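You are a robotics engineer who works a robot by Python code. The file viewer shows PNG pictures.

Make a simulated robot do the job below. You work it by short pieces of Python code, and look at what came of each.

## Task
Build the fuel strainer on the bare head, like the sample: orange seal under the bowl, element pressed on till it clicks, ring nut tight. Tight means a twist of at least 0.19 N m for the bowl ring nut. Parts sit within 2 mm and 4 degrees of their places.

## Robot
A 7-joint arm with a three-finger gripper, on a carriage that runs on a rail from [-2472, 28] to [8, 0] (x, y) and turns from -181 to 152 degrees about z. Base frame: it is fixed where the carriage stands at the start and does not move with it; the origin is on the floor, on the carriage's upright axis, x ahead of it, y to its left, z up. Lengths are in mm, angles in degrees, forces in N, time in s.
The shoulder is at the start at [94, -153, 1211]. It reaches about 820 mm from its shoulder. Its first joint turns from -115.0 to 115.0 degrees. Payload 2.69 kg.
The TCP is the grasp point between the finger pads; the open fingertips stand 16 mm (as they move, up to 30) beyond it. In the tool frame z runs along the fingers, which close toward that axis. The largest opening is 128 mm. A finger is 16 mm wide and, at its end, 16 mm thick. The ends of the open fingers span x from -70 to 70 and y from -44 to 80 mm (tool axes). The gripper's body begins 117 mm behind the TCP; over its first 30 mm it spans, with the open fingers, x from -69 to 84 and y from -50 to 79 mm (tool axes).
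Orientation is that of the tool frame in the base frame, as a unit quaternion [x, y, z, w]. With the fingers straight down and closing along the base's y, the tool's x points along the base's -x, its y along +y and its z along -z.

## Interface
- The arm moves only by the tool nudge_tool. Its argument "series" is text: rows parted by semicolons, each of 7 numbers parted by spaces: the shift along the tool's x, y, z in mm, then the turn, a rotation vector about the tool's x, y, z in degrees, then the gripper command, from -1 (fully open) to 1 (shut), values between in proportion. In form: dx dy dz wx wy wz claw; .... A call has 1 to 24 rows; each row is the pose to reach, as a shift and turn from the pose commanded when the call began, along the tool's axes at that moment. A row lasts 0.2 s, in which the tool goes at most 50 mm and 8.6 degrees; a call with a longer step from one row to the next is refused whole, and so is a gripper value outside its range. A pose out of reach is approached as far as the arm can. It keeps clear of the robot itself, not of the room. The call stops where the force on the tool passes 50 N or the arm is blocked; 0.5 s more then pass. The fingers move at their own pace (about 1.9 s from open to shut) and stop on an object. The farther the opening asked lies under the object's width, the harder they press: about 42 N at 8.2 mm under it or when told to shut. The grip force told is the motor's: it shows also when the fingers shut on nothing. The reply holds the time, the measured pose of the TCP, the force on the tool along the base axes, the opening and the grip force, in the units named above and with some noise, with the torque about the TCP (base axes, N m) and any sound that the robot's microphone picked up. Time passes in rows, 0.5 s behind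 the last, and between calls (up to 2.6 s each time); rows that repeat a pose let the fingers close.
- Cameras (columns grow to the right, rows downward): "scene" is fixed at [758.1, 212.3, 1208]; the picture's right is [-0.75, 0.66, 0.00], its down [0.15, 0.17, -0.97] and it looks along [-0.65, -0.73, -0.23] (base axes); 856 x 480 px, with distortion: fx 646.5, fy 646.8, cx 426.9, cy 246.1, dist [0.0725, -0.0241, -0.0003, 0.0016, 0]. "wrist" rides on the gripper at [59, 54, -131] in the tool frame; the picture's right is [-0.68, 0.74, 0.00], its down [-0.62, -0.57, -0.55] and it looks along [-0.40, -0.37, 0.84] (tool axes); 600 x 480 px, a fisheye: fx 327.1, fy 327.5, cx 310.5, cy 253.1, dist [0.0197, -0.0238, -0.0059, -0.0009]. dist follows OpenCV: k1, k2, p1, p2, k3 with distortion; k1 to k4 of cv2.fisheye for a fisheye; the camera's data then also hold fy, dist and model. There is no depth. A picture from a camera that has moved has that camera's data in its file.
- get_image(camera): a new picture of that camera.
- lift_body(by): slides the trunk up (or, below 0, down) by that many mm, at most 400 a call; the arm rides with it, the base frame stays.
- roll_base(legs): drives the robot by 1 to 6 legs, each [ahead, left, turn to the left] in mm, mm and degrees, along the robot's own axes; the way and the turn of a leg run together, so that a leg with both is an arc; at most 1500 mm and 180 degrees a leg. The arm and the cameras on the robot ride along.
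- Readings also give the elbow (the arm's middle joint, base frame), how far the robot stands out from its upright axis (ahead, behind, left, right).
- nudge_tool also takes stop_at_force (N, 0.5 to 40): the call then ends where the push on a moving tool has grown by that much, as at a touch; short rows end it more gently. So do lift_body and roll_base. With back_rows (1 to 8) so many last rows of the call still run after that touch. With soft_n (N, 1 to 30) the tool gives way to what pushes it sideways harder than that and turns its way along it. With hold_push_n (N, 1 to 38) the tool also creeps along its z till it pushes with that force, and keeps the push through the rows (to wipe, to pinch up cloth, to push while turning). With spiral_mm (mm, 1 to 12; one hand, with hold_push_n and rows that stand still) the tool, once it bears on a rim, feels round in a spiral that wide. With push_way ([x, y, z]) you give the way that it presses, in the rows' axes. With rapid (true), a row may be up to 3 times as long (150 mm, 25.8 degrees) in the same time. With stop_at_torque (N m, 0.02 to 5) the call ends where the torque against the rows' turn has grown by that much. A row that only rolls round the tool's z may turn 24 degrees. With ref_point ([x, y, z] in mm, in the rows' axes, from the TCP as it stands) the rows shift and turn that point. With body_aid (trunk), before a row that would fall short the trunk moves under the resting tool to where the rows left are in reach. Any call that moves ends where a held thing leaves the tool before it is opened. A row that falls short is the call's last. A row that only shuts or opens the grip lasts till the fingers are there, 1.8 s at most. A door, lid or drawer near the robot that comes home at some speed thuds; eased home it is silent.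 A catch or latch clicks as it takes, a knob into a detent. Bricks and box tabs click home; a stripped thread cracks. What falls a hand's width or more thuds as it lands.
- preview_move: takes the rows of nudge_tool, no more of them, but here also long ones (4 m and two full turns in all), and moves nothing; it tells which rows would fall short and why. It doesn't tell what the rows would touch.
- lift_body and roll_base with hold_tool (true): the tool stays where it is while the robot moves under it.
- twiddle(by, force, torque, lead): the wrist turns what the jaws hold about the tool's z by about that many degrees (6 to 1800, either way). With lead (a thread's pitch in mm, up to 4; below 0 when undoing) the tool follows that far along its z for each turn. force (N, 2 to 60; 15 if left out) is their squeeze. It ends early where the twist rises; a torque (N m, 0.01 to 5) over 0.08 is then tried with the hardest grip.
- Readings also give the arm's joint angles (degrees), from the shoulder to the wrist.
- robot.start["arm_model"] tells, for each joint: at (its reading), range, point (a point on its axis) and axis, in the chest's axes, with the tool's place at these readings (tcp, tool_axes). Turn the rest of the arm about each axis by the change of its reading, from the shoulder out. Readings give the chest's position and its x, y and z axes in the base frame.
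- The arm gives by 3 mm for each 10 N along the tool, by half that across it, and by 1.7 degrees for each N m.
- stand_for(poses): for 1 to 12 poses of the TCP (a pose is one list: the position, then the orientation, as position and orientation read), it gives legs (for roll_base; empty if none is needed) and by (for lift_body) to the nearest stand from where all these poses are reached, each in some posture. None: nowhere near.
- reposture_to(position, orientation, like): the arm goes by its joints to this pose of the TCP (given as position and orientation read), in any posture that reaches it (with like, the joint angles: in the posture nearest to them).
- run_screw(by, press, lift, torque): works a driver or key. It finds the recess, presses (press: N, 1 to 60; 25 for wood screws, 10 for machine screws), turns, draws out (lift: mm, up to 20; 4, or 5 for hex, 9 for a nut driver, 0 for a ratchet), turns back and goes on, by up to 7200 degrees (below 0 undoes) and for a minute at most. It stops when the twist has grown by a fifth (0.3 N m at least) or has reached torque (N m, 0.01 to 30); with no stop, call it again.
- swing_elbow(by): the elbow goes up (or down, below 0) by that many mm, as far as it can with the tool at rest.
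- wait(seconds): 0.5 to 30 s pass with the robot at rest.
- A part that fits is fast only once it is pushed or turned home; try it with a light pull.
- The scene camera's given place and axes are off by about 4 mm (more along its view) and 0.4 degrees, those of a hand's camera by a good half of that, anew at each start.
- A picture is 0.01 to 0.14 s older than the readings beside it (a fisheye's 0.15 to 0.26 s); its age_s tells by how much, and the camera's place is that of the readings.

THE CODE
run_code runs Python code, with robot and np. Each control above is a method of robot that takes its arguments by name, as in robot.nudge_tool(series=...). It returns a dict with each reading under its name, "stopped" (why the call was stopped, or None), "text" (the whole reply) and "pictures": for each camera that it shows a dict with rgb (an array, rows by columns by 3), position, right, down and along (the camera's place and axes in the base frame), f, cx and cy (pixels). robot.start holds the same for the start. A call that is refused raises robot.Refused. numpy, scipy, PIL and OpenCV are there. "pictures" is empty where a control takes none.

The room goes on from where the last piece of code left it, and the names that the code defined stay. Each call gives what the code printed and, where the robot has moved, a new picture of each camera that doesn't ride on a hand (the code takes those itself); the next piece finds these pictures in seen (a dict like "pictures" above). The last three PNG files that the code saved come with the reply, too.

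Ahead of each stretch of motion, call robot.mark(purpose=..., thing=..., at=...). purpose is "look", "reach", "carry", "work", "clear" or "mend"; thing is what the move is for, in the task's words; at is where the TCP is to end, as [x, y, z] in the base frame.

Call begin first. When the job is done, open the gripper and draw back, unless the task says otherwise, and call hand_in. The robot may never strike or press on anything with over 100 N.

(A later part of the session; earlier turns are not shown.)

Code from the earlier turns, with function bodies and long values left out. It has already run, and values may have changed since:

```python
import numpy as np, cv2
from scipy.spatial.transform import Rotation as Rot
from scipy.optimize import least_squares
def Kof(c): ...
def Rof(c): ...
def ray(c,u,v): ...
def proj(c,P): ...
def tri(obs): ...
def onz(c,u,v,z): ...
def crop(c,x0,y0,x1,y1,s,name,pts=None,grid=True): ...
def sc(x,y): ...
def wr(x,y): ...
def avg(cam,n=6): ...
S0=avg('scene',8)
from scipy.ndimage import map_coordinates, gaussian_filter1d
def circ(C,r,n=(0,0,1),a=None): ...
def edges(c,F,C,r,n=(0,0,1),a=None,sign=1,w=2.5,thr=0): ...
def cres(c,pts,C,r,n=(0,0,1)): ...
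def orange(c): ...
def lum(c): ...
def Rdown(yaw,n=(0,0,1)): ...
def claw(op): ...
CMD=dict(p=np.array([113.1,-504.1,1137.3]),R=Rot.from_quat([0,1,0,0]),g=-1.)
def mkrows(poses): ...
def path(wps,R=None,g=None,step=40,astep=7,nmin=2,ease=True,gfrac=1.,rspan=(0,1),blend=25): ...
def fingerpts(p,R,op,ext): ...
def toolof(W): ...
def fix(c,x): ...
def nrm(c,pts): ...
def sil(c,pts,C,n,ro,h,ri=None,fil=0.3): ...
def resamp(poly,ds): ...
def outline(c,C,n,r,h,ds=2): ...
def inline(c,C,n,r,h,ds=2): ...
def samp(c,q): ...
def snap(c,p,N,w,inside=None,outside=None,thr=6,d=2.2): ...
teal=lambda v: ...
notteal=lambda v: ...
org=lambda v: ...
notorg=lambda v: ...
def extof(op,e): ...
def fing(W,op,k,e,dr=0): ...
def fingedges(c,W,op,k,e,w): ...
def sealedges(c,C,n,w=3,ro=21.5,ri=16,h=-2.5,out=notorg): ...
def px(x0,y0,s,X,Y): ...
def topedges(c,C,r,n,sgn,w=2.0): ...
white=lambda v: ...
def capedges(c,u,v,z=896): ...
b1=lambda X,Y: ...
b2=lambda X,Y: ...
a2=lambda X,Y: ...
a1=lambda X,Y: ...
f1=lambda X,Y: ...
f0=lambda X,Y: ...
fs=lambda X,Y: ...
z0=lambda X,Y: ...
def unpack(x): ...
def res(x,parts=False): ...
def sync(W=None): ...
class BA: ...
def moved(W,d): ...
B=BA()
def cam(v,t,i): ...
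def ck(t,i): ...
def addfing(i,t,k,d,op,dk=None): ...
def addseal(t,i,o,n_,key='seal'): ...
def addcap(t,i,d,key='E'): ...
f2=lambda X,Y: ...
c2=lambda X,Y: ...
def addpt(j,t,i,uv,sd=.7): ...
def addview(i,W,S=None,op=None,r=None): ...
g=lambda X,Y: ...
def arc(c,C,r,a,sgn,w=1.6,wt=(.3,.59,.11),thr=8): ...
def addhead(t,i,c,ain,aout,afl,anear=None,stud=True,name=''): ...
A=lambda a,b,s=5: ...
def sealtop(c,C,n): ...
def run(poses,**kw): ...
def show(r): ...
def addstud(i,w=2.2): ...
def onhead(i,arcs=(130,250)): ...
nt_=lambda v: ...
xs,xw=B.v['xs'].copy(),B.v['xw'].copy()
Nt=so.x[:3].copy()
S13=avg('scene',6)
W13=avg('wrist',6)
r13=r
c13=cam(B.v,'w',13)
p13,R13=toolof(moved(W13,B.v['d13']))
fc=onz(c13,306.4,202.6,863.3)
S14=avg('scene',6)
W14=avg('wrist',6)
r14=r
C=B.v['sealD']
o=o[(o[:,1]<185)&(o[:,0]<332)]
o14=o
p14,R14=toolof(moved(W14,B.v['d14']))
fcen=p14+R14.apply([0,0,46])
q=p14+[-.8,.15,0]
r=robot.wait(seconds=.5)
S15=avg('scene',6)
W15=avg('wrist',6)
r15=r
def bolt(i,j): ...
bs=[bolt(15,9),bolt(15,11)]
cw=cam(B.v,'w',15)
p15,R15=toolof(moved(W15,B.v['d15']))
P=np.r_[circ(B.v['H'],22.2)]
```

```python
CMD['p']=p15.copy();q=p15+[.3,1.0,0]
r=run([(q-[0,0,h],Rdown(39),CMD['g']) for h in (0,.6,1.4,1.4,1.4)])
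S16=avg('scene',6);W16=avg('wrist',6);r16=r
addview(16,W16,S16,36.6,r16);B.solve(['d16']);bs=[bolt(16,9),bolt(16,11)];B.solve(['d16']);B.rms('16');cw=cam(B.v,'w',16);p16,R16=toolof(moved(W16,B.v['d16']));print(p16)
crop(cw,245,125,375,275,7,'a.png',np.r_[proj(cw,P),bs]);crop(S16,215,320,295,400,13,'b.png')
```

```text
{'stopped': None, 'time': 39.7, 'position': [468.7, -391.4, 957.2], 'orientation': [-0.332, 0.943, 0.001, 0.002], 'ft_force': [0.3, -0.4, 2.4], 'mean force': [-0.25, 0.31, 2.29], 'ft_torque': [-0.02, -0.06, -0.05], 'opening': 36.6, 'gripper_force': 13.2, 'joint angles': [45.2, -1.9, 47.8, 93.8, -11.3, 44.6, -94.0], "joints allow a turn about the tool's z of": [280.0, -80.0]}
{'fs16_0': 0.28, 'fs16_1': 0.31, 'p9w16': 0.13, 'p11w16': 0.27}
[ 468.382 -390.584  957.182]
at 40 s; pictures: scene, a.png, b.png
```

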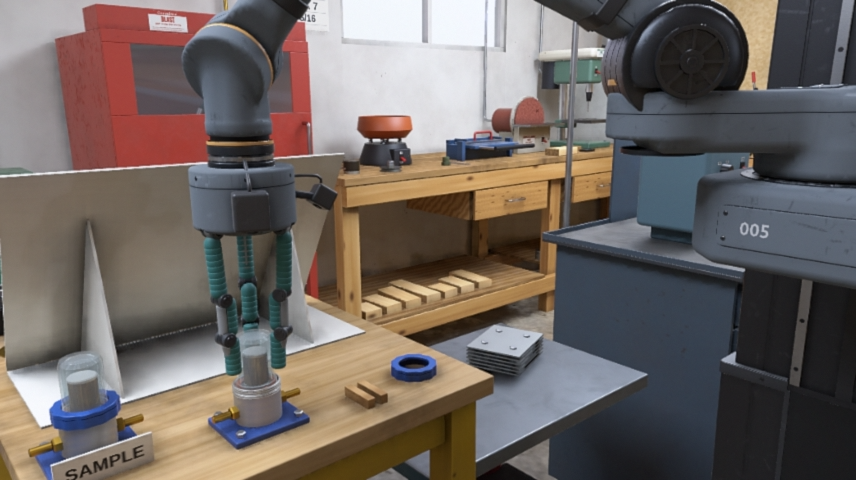

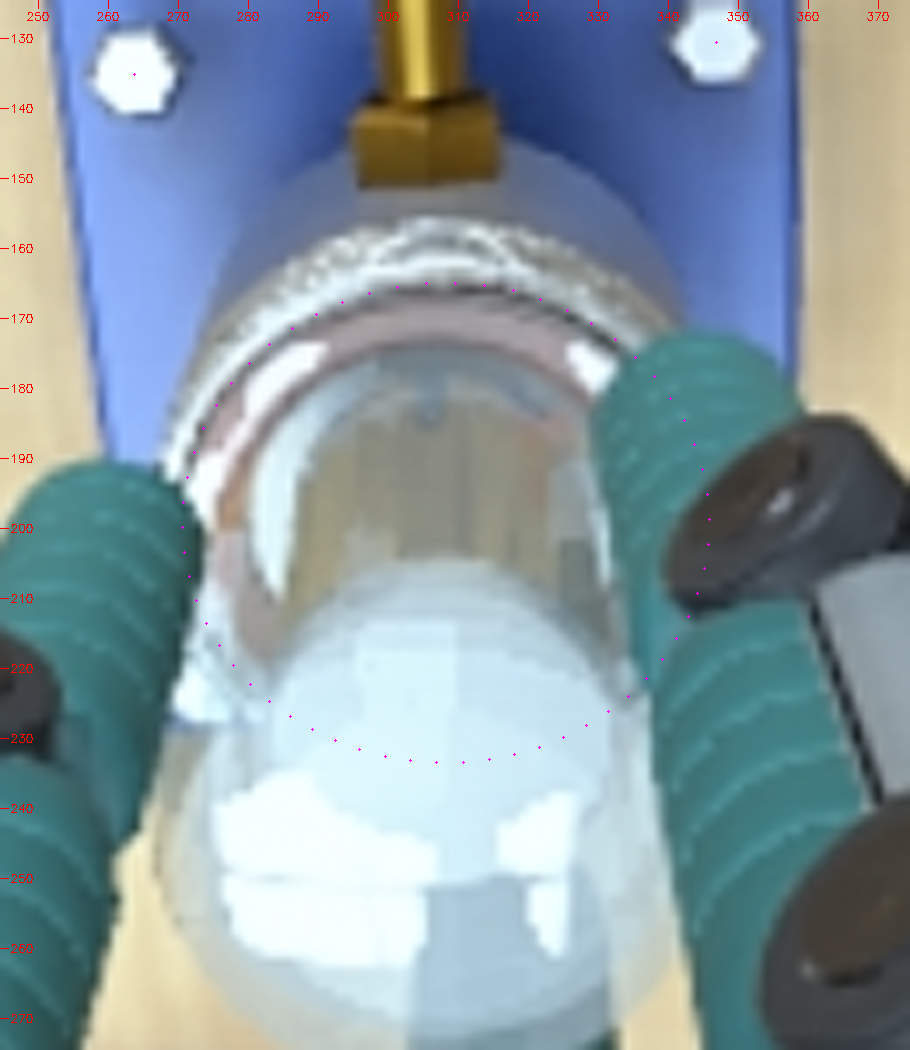

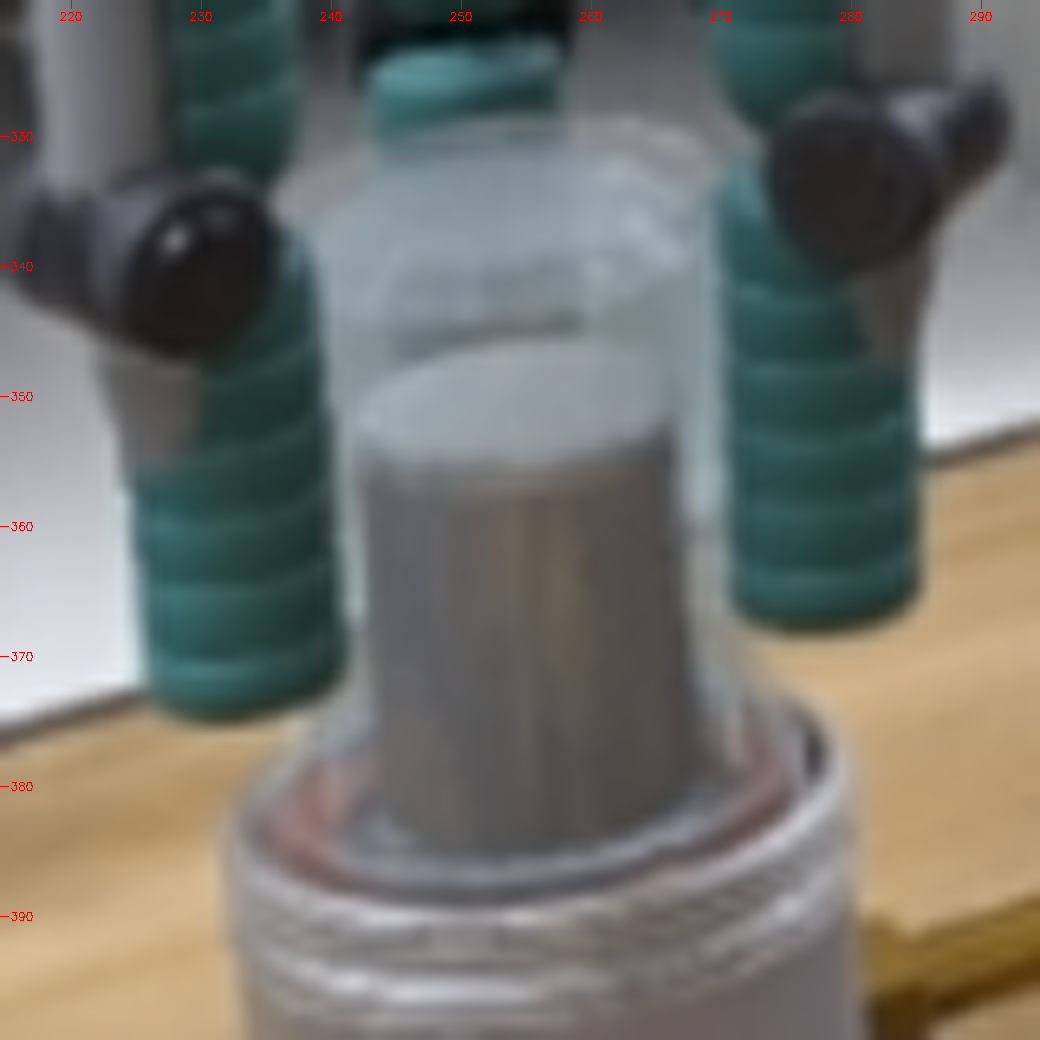

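```python
c13=cam(B.v,'w',13);c10=cam(B.v,'w',10);cs0=fix(S0,xs)
blue=lambda v:(v[...,2]>1.5*v[...,0])
def prof(c,C,a,r0,r1,sg):
    rr=np.arange(r0,r1,.05);out=[]
    for t in a:
        q=proj(c,C+np.outer(rr,[np.cos(np.radians(t)),np.sin(np.radians(t)),0]))
        if q.min()<2: out.append(np.nan);continue
        v=samp(c,q[None])[0];gr=sg*gaussian_filter1d(v[:,2]-.5*v[:,0],6,order=1,mode='nearest');out.append(rr[gr.argmax()])
    return np.array(out)
a=np.arange(0,360,2.)
import matplotlib; matplotlib.use('Agg')
```

```text
Traceback (most recent call last):
  File "code36", line 11, in <module>
    import matplotlib; matplotlib.use('Agg')
    ^^^^^^^^^^^^^^^^^
ModuleNotFoundError: No module named 'matplotlib'
at 40 s; pictures: none, as the robot has not moved
```

```python
for c in (c10,c13):
    ri=prof(c,Nt,a,17,22,1);ro=prof(c,Nt,a,26,32,-1);t=np.radians(a)
    m=np.isfinite(ri);X=np.c_[np.ones(len(a)),np.cos(t),np.sin(t)];print('inner',least_squares(lambda x:(X@x-ri)[m],[19.5,0,0],loss='soft_l1',f_scale=.2).x)
    m=np.isfinite(ro)
    for n in (10,11,12,13,14):
        X2=np.c_[X,np.cos(n*t),np.sin(n*t)];x=least_squares(lambda x:(X2@x-ro)[m],[29,0,0,0,0],loss='soft_l1',f_scale=.2).x;print(n,x,'crest at',np.degrees(np.arctan2(x[4],x[3]))/n)
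crop(c13,400,145,515,260,8,'a.png',proj(c13,np.r_[circ(Nt,19.5),circ(Nt,29.5,a=A(0,330,30))]))
Sx=np.array([618.3,-446.1,0]);P=np.r_[circ(Sx+[0,0,913],29.5),circ(Sx+[0,0,913],19.5),circ(Sx+[0,0,899.5],29.5,a=A(-10,170)),circ(Sx+[0,0,942.8],13)]
crop(cs0,30,340,150,460,8,'b.png',proj(cs0,P))
```

```text
inner [19.548  0.022  0.021]
10 [29.274  0.059  0.297 -0.102 -0.16 ] crest at -12.234743037971654
11 [29.276  0.07   0.272  0.111  0.303] crest at 6.360196920920908
12 [29.287  0.061  0.307  0.233  0.565] crest at 5.629393612028548
13 [29.191  0.165  0.281  0.104  0.327] crest at 5.564163849652174
14 [29.23   0.142  0.311 -0.049 -0.161] crest at -7.646749883429622
inner [19.55  -0.12  -0.257]
10 [28.935 -0.538  0.649  0.008 -0.293] crest at -8.83466638833298
11 [28.834 -0.368  0.617  0.15  -0.242] crest at -5.295736414789456
12 [29.017 -0.098  0.4    0.347  0.492] crest at 4.562799890159359
13 [28.905 -0.41   0.57  -0.003 -0.056] crest at -7.146120956605145
14 [28.972 -0.437  0.57  -0.263  0.034] crest at 12.33733043592729
at 40 s; pictures: a.png, b.png
```

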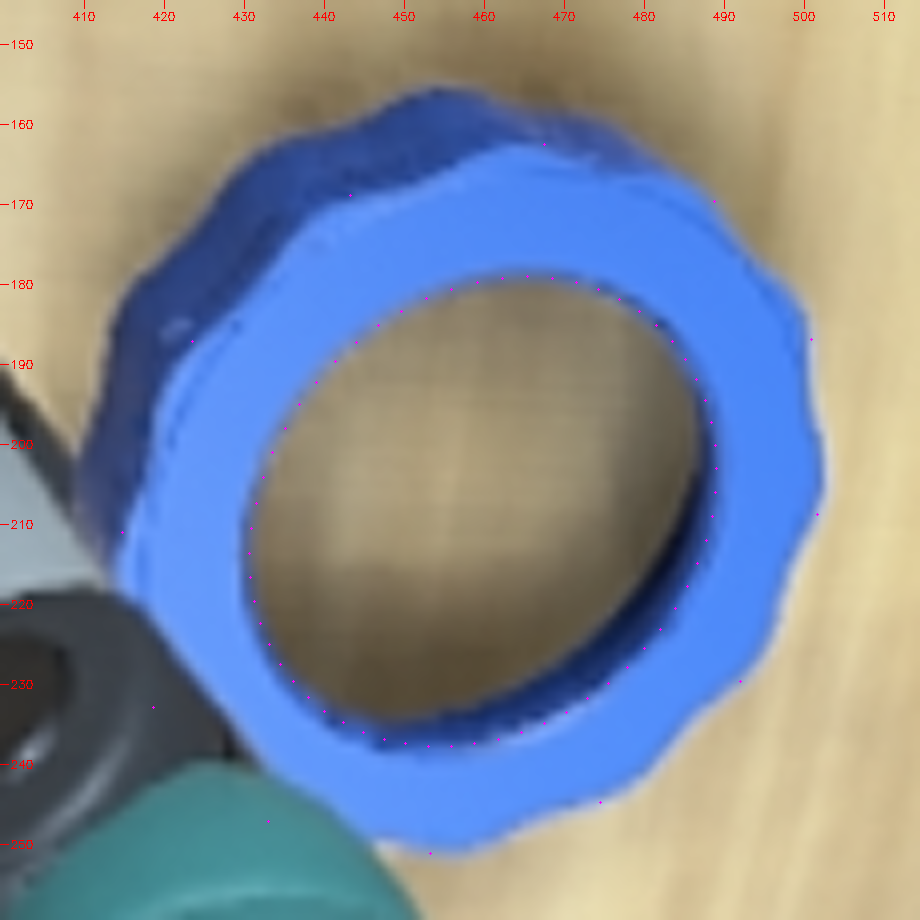

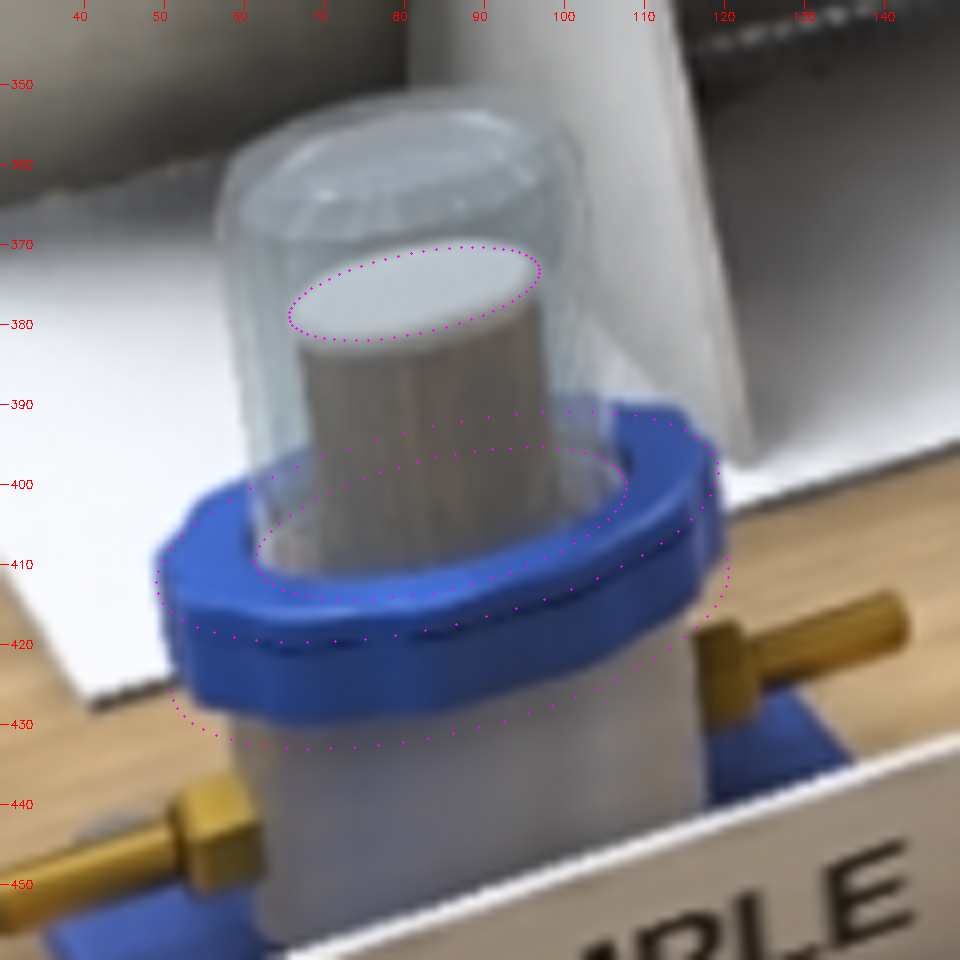

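```python
CMD['p']=np.array([468.5,-390.3,956.3])
robot.mark(purpose='clear',thing='bowl',at=[468.5,-390.3,1000])
r=run([(CMD['p'].copy(),Rdown(39),claw(46))])
N=np.array([260.05,-376.3]);YN=80
ps=path([[468.5,-390.3,1016],[N[0]+50,N[1],1000],[N[0],N[1],950],[N[0],N[1],893]],Rdown(YN),claw(74),step=30,blend=24,gfrac=.6,rspan=(.15,.8))
pv=robot.preview_move(series=mkrows(ps))['text'];print(pv,np.array([p[0] for p in ps]))
if pv.startswith('every row'):
    robot.mark(purpose='reach',thing='ring nut',at=[260,-376.3,892.5])
    r=run(ps);r=robot.wait(seconds=.5);show(r)
S17=avg('scene',8);W17=avg('wrist',6);r17=r
crop(W17,0,0,600,480,2,'a.png');crop(S17,215,320,295,400,13,'b.png');crop(S17,360,300,470,400,9,'c.png')
```

```text
{'stopped': None, 'time': 40.5, 'position': [469.0, -390.3, 955.9], 'orientation': [-0.332, 0.943, 0.001, 0.002], 'ft_force': [0.4, -0.2, -0.1], 'mean force': [0.0, 0.21, 0.74], 'ft_torque': [-0.03, -0.03, -0.02], 'opening': 45.8, 'gripper_force': 0.1, 'joint angles': [45.1, -1.9, 47.8, 94.1, -11.2, 44.3, -93.8], "joints allow a turn about the tool's z of": [280.0, -80.0]}
every row is in reach [[ 468.5   -390.3    970.167]
 [ 468.031 -390.259  997.874]
 [ 448.897 -388.568 1013.772]
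 [ 421.392 -386.138 1011.243]
 [ 393.905 -383.709 1008.468]
 [ 366.417 -381.28  1005.692]
 [ 338.93  -378.852 1002.916]
 [ 312.193 -376.853  996.512]
 [ 290.102 -376.3    980.052]
 [ 271.01  -376.3    959.971]
 [ 260.671 -376.3    934.571]
 [ 260.05  -376.3    906.867]
 [ 260.05  -376.3    893.   ]]
{'stopped': None, 'time': 43.5, 'position': [260.3, -375.8, 894.1], 'orientation': [-0.642, 0.767, 0.003, 0.002], 'ft_force': [0.2, -0.6, 0.3], 'ft_torque': [0.01, 0.03, 0.01], 'opening': 73.8, 'gripper_force': 0.0, 'joint angles': [65.4, -5.6, 45.9, 132.8, 1.0, 2.0, -141.6], "joints allow a turn about the tool's z of": [330.0, -40.0]}
{'stopped': None, 'time': 44.0, 'position': [260.3, -375.7, 894.5], 'orientation': [-0.642, 0.767, 0.003, 0.002], 'ft_force': [-0.2, 0.6, 0.3], 'mean force': [0.22, 0.13, -0.01], 'ft_torque': [-0.03, -0.03, 0.0], 'opening': 73.8, 'gripper_force': 0.1, 'joint angles': [65.4, -5.6, 45.8, 132.9, 1.0, 1.9, -141.5]}
at 44 s; pictures: scene, a.png, b.png, c.png
```

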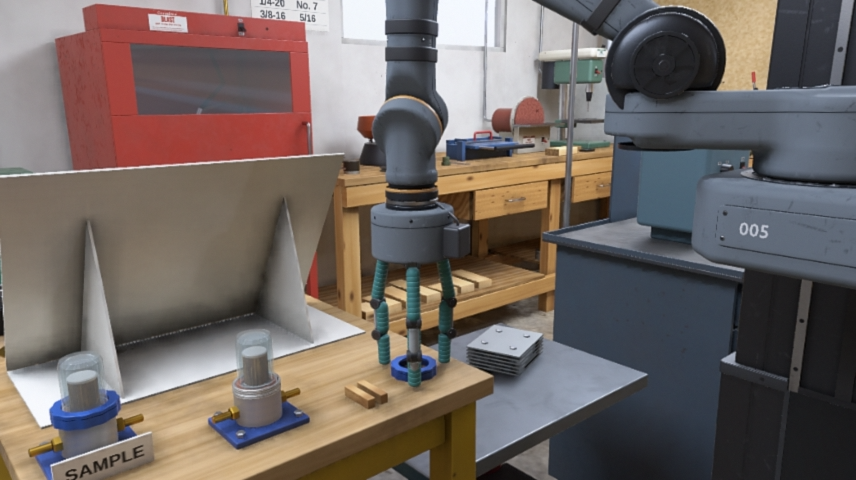

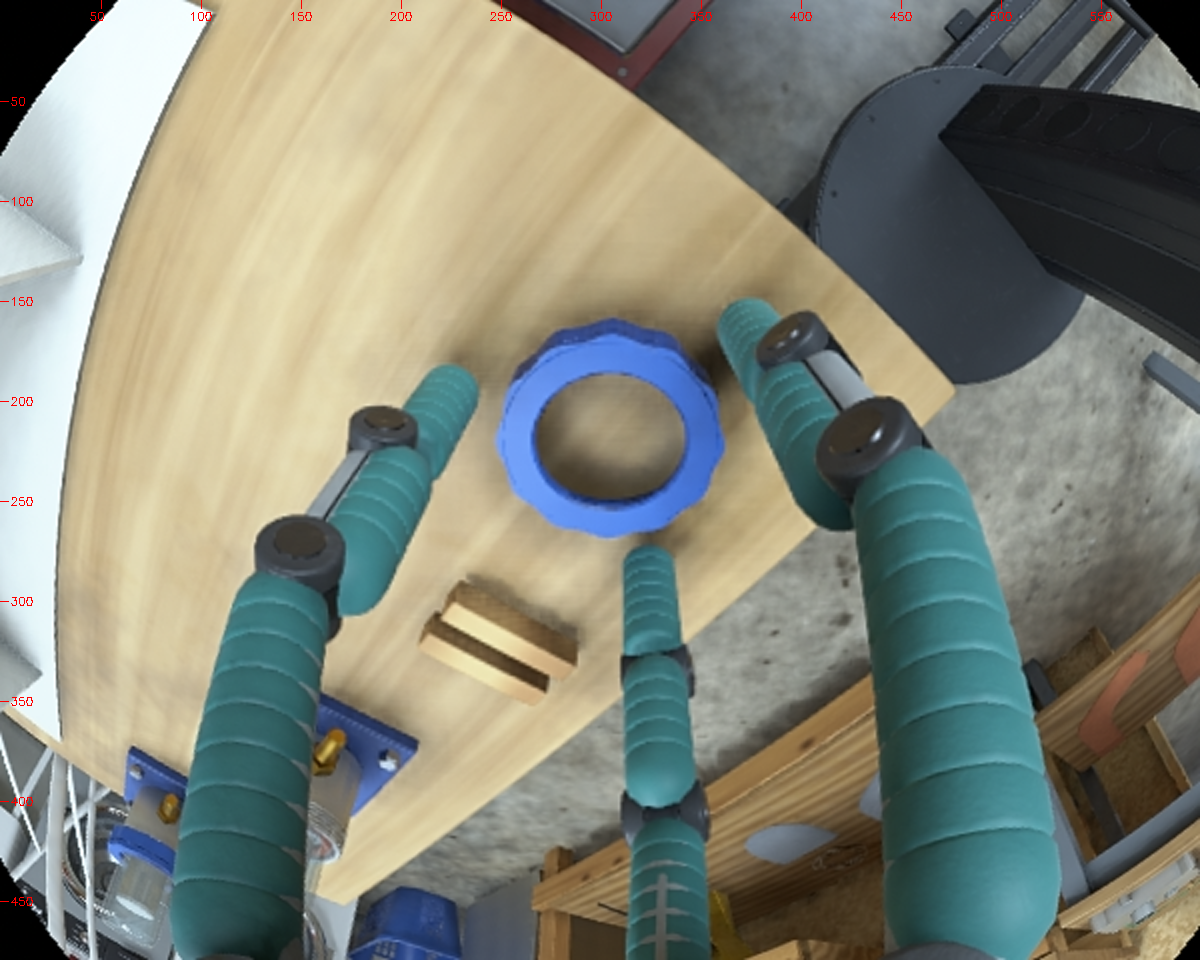

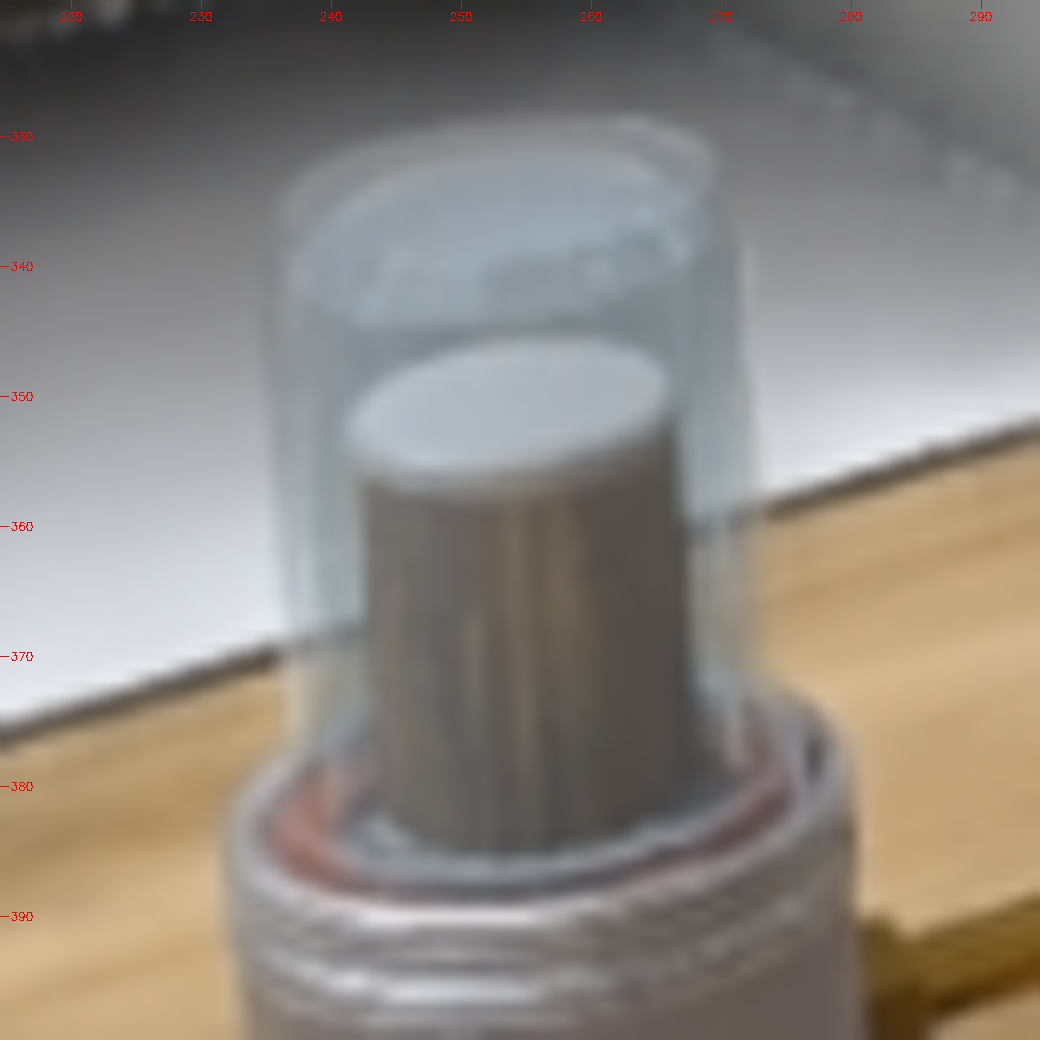

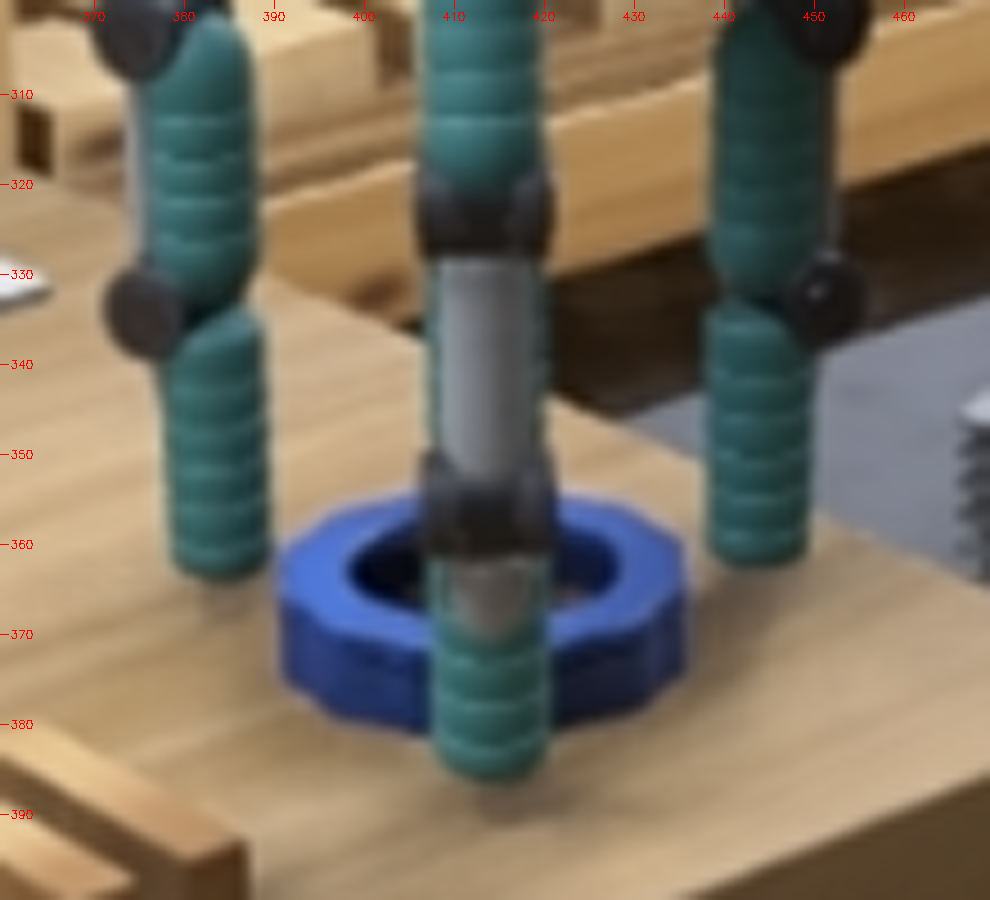

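```python
addview(17,W17,S17,73.8,r17)
for j,uv in {5:g(955,391),9:g(390,762),8:g(81,259)}.items(): addpt(j,'w',17,uv,1.2)
B.solve(['d17'])
def nutedge(c,C,a=A(0,355,5),w=2): return arc(c,C,19.5,a,1,w=w,wt=(-.5,0,1),thr=10)
def addnut(t,i,e,key='N'): B.add(f'{key}{t}{i}',ck(t,i)+[key,'Nr'],lambda v:cres(cam(v,t,i),e,v[key],v['Nr'][int(t=='w')])/1.0)
B.par('N',Nt);B.par('Nr',[19.5,19.5])
addnut('s',0,nutedge(cs0,Nt,A(0,350,10)));addnut('w',10,nutedge(c10,Nt,A(-120,120)));addnut('w',13,nutedge(c13,Nt));c17=cam(B.v,'w',17);addnut('w',17,nutedge(c17,onz(c17,305,219.5,874),w=3))
B.solve();xs,xw=B.v['xs'].copy(),B.v['xw'].copy();B.rep('xs','xw','N','Nr','H','d17');B.rms('N');B.rms('17')
p17,R17=toolof(moved(W17,B.v['d17']));print(p17,B.v['N']-p17,(R17*Rdown(YN).inv()).as_rotvec(degrees=True))
c17=cam(B.v,'w',17);ro=prof(c17,B.v['N'],a,26,32,-1);X2=np.c_[X,np.cos(12*t),np.sin(12*t)];x=least_squares(lambda x:(X2@x-ro),[29,0,0,0,0],loss='soft_l1',f_scale=.2).x;print(x,np.degrees(np.arctan2(x[4],x[3]))/12)
print(toolof(moved(W16,B.v['d16']))[0])
```

```text
xs [ 2.199  0.07  -0.441  0.046 -0.114  0.141] +- [1.014 1.187 1.119 0.083 0.068 0.077]
xw [ 1.7   -0.109  2.339 -0.014  0.184  0.087] +- [0.27  0.313 0.341 0.078 0.087 0.045]
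N [ 260.22  -376.278  873.63 ] +- [0.287 0.28  0.467]
Nr [18.93  19.462] +- [0.337 0.057]
H [ 468.178 -389.768  909.277] +- [0.195 0.21  0.378]
d17 [ 0.543 -0.021 -0.121  0.072 -0.097 -0.013] +- [0.307 0.286 0.329 0.101 0.102 0.093]
{'Ns0': 0.28, 'Nw10': 0.27, 'Nw13': 0.49, 'Nw17': 0.86}
{'fs17_0': 0.35, 'fs17_1': 0.38, 'fs17_2': 0.43, 'p5w17': 0.16, 'p9w17': 0.73, 'p8w17': 0.39, 'Nw17': 0.86}
[ 260.533 -374.862  894.256] [ -0.313  -1.415 -20.626] [ 0.397  0.085 -0.165]
[29.145  0.615  0.322  0.257  0.563] 5.451999055761831
[ 468.155 -390.467  957.009]
at 44 s; pictures: none, as the robot has not moved
```

```python
del B.f['Nw17'];addnut('w',17,nutedge(c17,B.v['N'],A(125,310),w=2.5));addnut('w',13,nutedge(c13,Nt,A(140,310)));B.solve();xs,xw=B.v['xs'].copy(),B.v['xw'].copy()
p17,R17=toolof(moved(W17,B.v['d17']));print(p17,B.v['N']-p17,B.v['H'])
CMD['p']=p17.copy();q=np.r_[B.v['N'][:2],892.3]
CMD['R']=Rot.from_rotvec([.22,0,-.1],degrees=True)*Rdown(YN)
r=run([(q,Rdown(YN),claw(65)),(q,Rdown(YN),claw(51))])
if 54<r['opening']<61 and r['gripper_force']>12:
    H=B.v['H'].copy()
    robot.mark(purpose='carry',thing='ring nut',at=[468.3,-389.8,939])
    ps=path([q+[0,0,70],[H[0]-85,H[1],1016],[H[0]-.5,H[1],1016],[H[0]-.5,H[1],988]],step=26,blend=32);print(np.array([p[0] for p in ps]))
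    r=run(ps)
    r=robot.wait(seconds=.5);show(r)
S18=avg('scene',6);W18=avg('wrist',6);r18=r
crop(W18,215,100,395,290,6,'a.png');crop(S18,200,290,310,410,9,'b.png')
```

```text
[ 260.379 -374.909  894.05 ] [ -0.148  -1.383 -20.409] [ 468.157 -389.78   909.203]
{'stopped': None, 'time': 45.2, 'position': [262.1, -377.0, 891.5], 'orientation': [-0.642, 0.767, -0.002, 0.001], 'ft_force': [-0.5, 0.4, 0.3], 'ft_torque': [0.01, 0.03, 0.05], 'opening': 56.7, 'gripper_force': 23.7, 'joint angles': [65.6, -6.0, 46.2, 132.9, 2.1, 1.0, -142.1], "joints allow a turn about the tool's z of": [300.0, -70.0]}
[[ 260.231 -376.292  904.973]
 [ 260.232 -376.292  930.32 ]
 [ 265.907 -376.914  954.752]
 [ 283.729 -378.87   972.199]
 [ 306.698 -381.39   982.599]
 [ 329.808 -383.926  992.695]
 [ 352.919 -386.462 1002.79 ]
 [ 376.738 -388.551 1011.105]
 [ 401.658 -389.632 1015.41 ]
 [ 426.987 -389.78  1016.   ]
 [ 452.334 -389.78  1016.   ]
 [ 467.657 -389.78  1000.673]
 [ 467.657 -389.78   988.   ]]
{'stopped': None, 'time': 48.2, 'position': [467.1, -389.4, 986.9], 'orientation': [-0.642, 0.767, -0.002, 0.001], 'ft_force': [-0.2, 0.9, -0.7], 'ft_torque': [0.0, 0.0, 0.01], 'opening': 56.7, 'gripper_force': 24.3, 'joint angles': [49.9, -8.6, 43.6, 93.6, -13.0, 49.7, -134.2], "joints allow a turn about the tool's z of": [330.0, -40.0]}
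{'stopped': None, 'time': 48.7, 'position': [467.2, -389.4, 986.9], 'orientation': [-0.642, 0.767, -0.002, 0.001], 'ft_force': [0.6, 0.5, -0.3], 'mean force': [-0.16, 0.0, -0.09], 'ft_torque': [0.01, -0.02, 0.0], 'opening': 56.7, 'gripper_force': 23.5, 'joint angles': [49.9, -8.6, 43.6, 93.6, -13.1, 49.8, -134.2]}
at 49 s; pictures: scene, a.png, b.png
```

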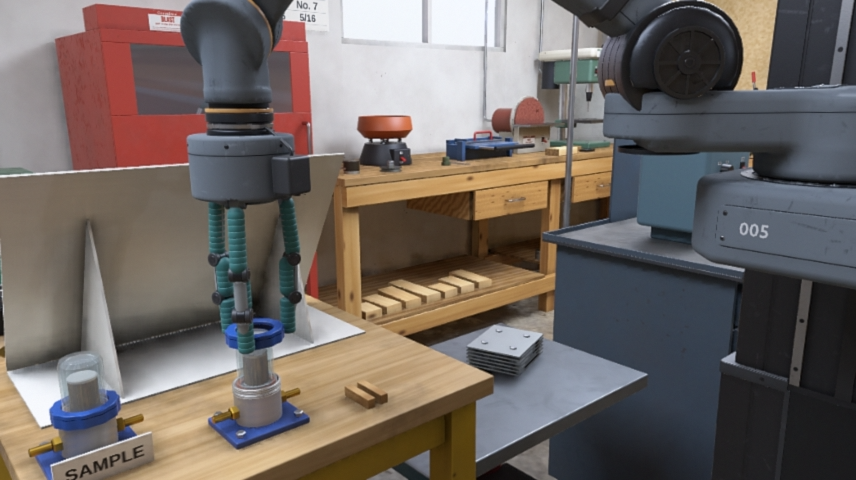

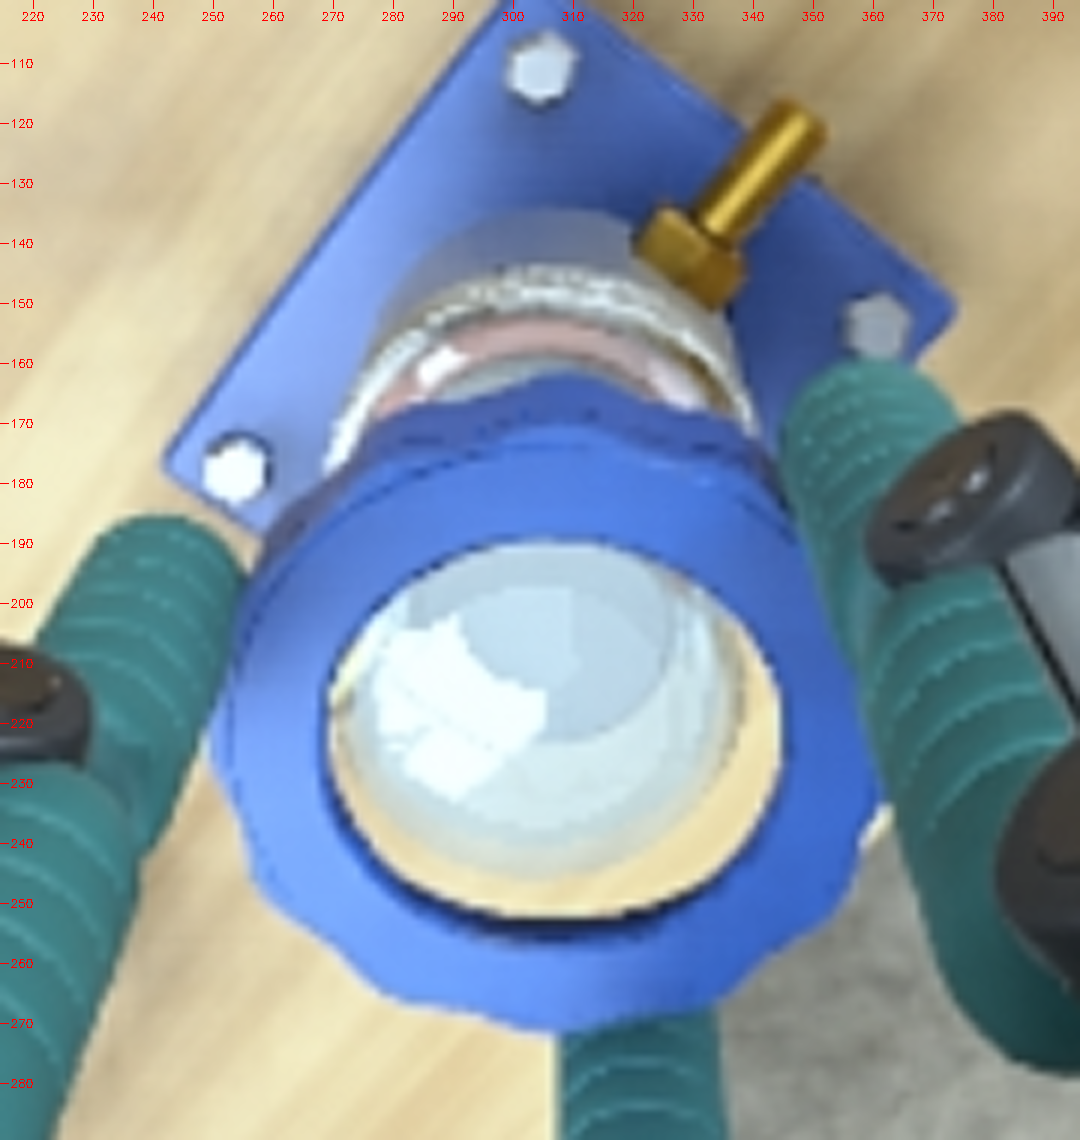

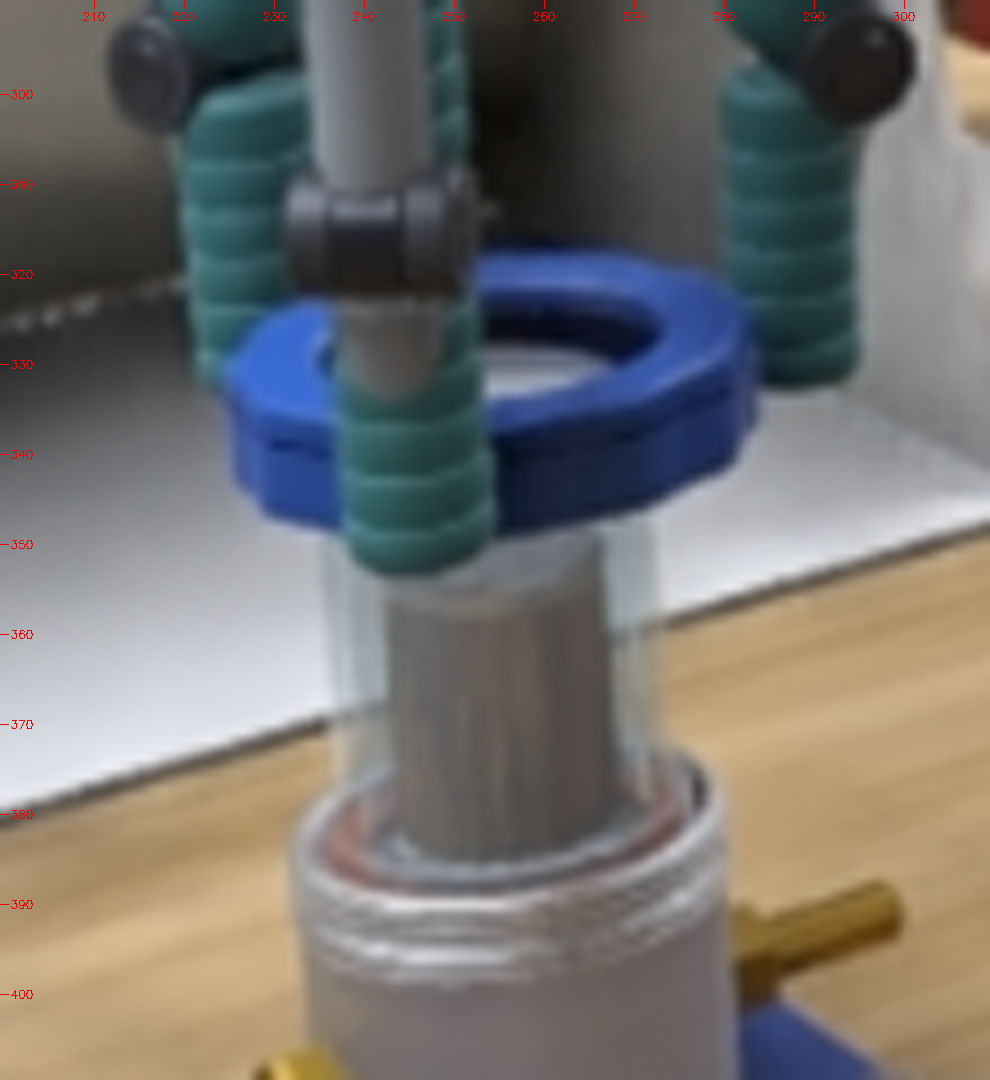

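```python
addview(18,W18,S18,56.7,r18);addpt(11,'w',18,px(215,100,6,541,70));addpt(9,'w',18,px(215,100,6,878,327));B.solve(['d18']);cw=cam(B.v,'w',18)
p18,R18=toolof(moved(W18,B.v['d18']));Nh=p18+R18.apply([0,0,18.7]);B.par('NB',Nh)
addnut('w',18,nutedge(cw,Nh,A(125,310),w=2.5),'NB');addnut('s',18,nutedge(fix(S18,xs),Nh,A(75,230,8)),'NB')
e5=arc(cw,np.r_[B.v['H'][:2],943.3],13,A(50,140),1,w=2.5,thr=2)
B.add('axis18',['d18','NB'],lambda v:(lambda pR:pR[1].inv().apply(v['NB']-pR[0])[:2]/.25)(toolof(moved(W18,v['d18']))))
B.solve(['d18','NB']);B.rms('18');cw=cam(B.v,'w',18);p18,R18=toolof(moved(W18,B.v['d18']));print(p18,B.v['NB'],(R18*Rdown(YN).inv()).as_rotvec(degrees=True))
bowl=toolof(moved(W16,B.v['d16']))[0];print('bowl',bowl,B.v['H'])
P=np.r_[circ(np.r_[bowl[:2],956],18.4),circ(B.v['NB'],19.5),circ(np.r_[B.v['H'][:2],943.3],13),circ(B.v['H'],22.2,a=A(150,290))]
crop(cw,250,135,370,275,8,'a.png',proj(cw,P))
```

```text
{'fs18_0': 0.74, 'fs18_1': 0.67, 'p11w18': 0.17, 'p9w18': 0.87, 'NBw18': 0.88, 'NBs18': 0.52, 'axis18': 1.51}
[ 467.41  -388.868  987.429] [ 467.261 -389.378  969.152] [-0.027 -0.106 -0.13 ]
bowl [ 468.147 -390.489  957.005] [ 468.157 -389.78   909.203]
at 49 s; pictures: a.png
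```

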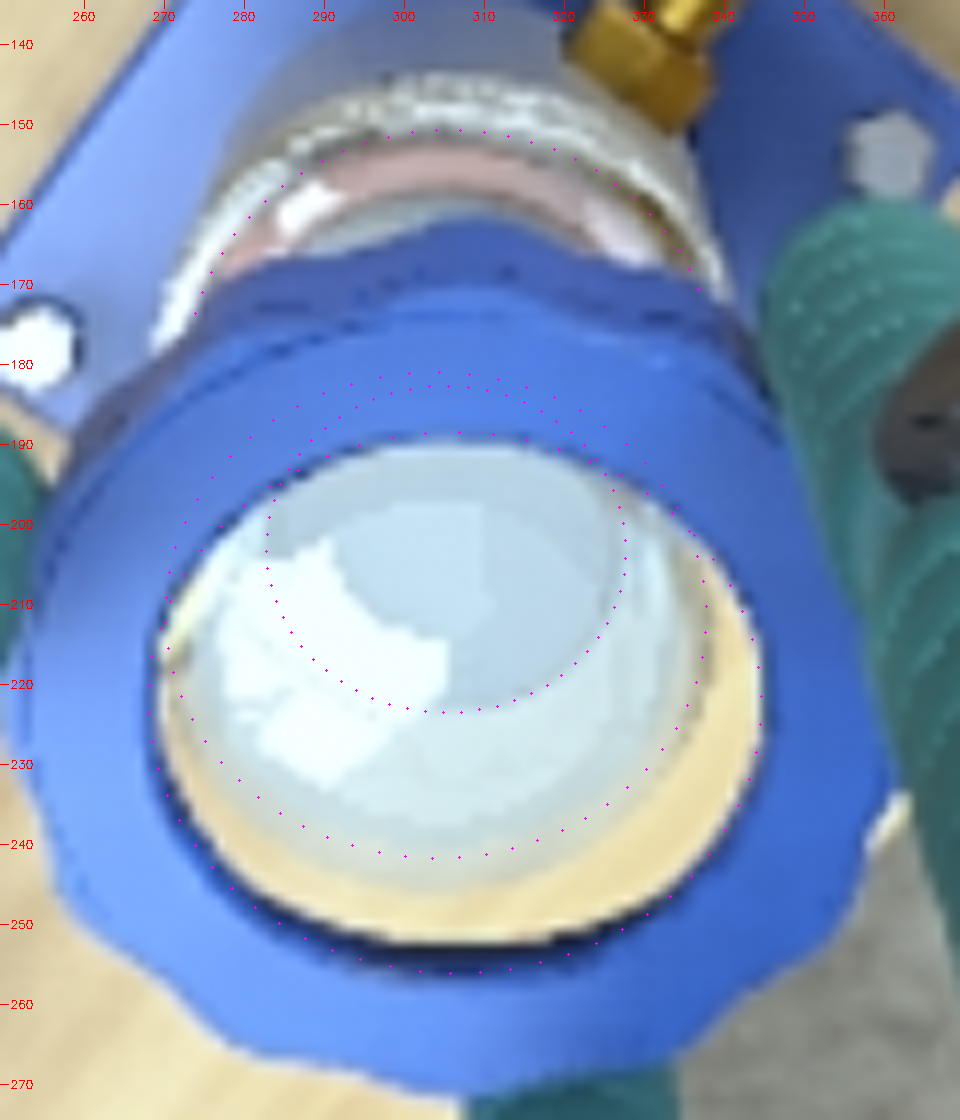

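```python
CMD['p']=p18.copy();q=p18+[.8,-1.0,0]
r=run([(np.array([q[0],q[1]+(.3 if z<950 else 0),z]),Rdown(YN),CMD['g']) for z in (985,981,977,972,967,962,957,952,947,944,941.5,939.5,937.5,935.5,934)],stop_at_force=3)
r=robot.wait(seconds=.5);show(r)
S19=avg('scene',6);W19=avg('wrist',6);r19=r
addview(19,W19,S19,56.7,r19);B.solve(['d19']);bs=[bolt(19,11)];B.solve(['d19']);B.rms('19');cw=cam(B.v,'w',19);p19,R19=toolof(moved(W19,B.v['d19']));print(p19)
crop(W19,215,100,395,290,6,'a.png',np.r_[bs,proj(cw,circ(np.r_[B.v['H'][:2],943.3],13))]);crop(S19,200,310,310,430,9,'b.png')
```

```text
{'stopped': "stopped in row 13: the force on the tool changed by as much as was asked; the commanded pose now lies on the row's line, as far along as the tool got", 'time': 51.9, 'position': [467.8, -391.0, 941.3], 'orientation': [-0.642, 0.767, 0.0, 0.001], 'ft_force': [-1.3, 1.0, 0.1], 'ft_torque': [0.02, 0.01, -0.01], 'opening': 56.7, 'gripper_force': 24.0, 'joint angles': [49.7, -8.4, 50.4, 93.2, -10.9, 42.4, -132.2], "joints allow a turn about the tool's z of": [320.0, -40.0]}
{'stopped': None, 'time': 52.4, 'position': [467.8, -391.0, 941.3], 'orientation': [-0.642, 0.767, 0.0, 0.001], 'ft_force': [-1.1, 3.2, 0.6], 'mean force': [-1.45, 2.34, 0.51], 'ft_torque': [0.04, 0.04, -0.01], 'opening': 56.7, 'gripper_force': 24.5, 'joint angles': [49.8, -8.4, 50.4, 93.2, -10.9, 42.4, -132.3]}
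{'fs19_0': 0.2, 'fs19_1': 0.74, 'fs19_2': 0.25, 'p11w19': 0.57}
[ 468.463 -390.157  940.162]
at 52 s; pictures: scene, a.png, b.png
```

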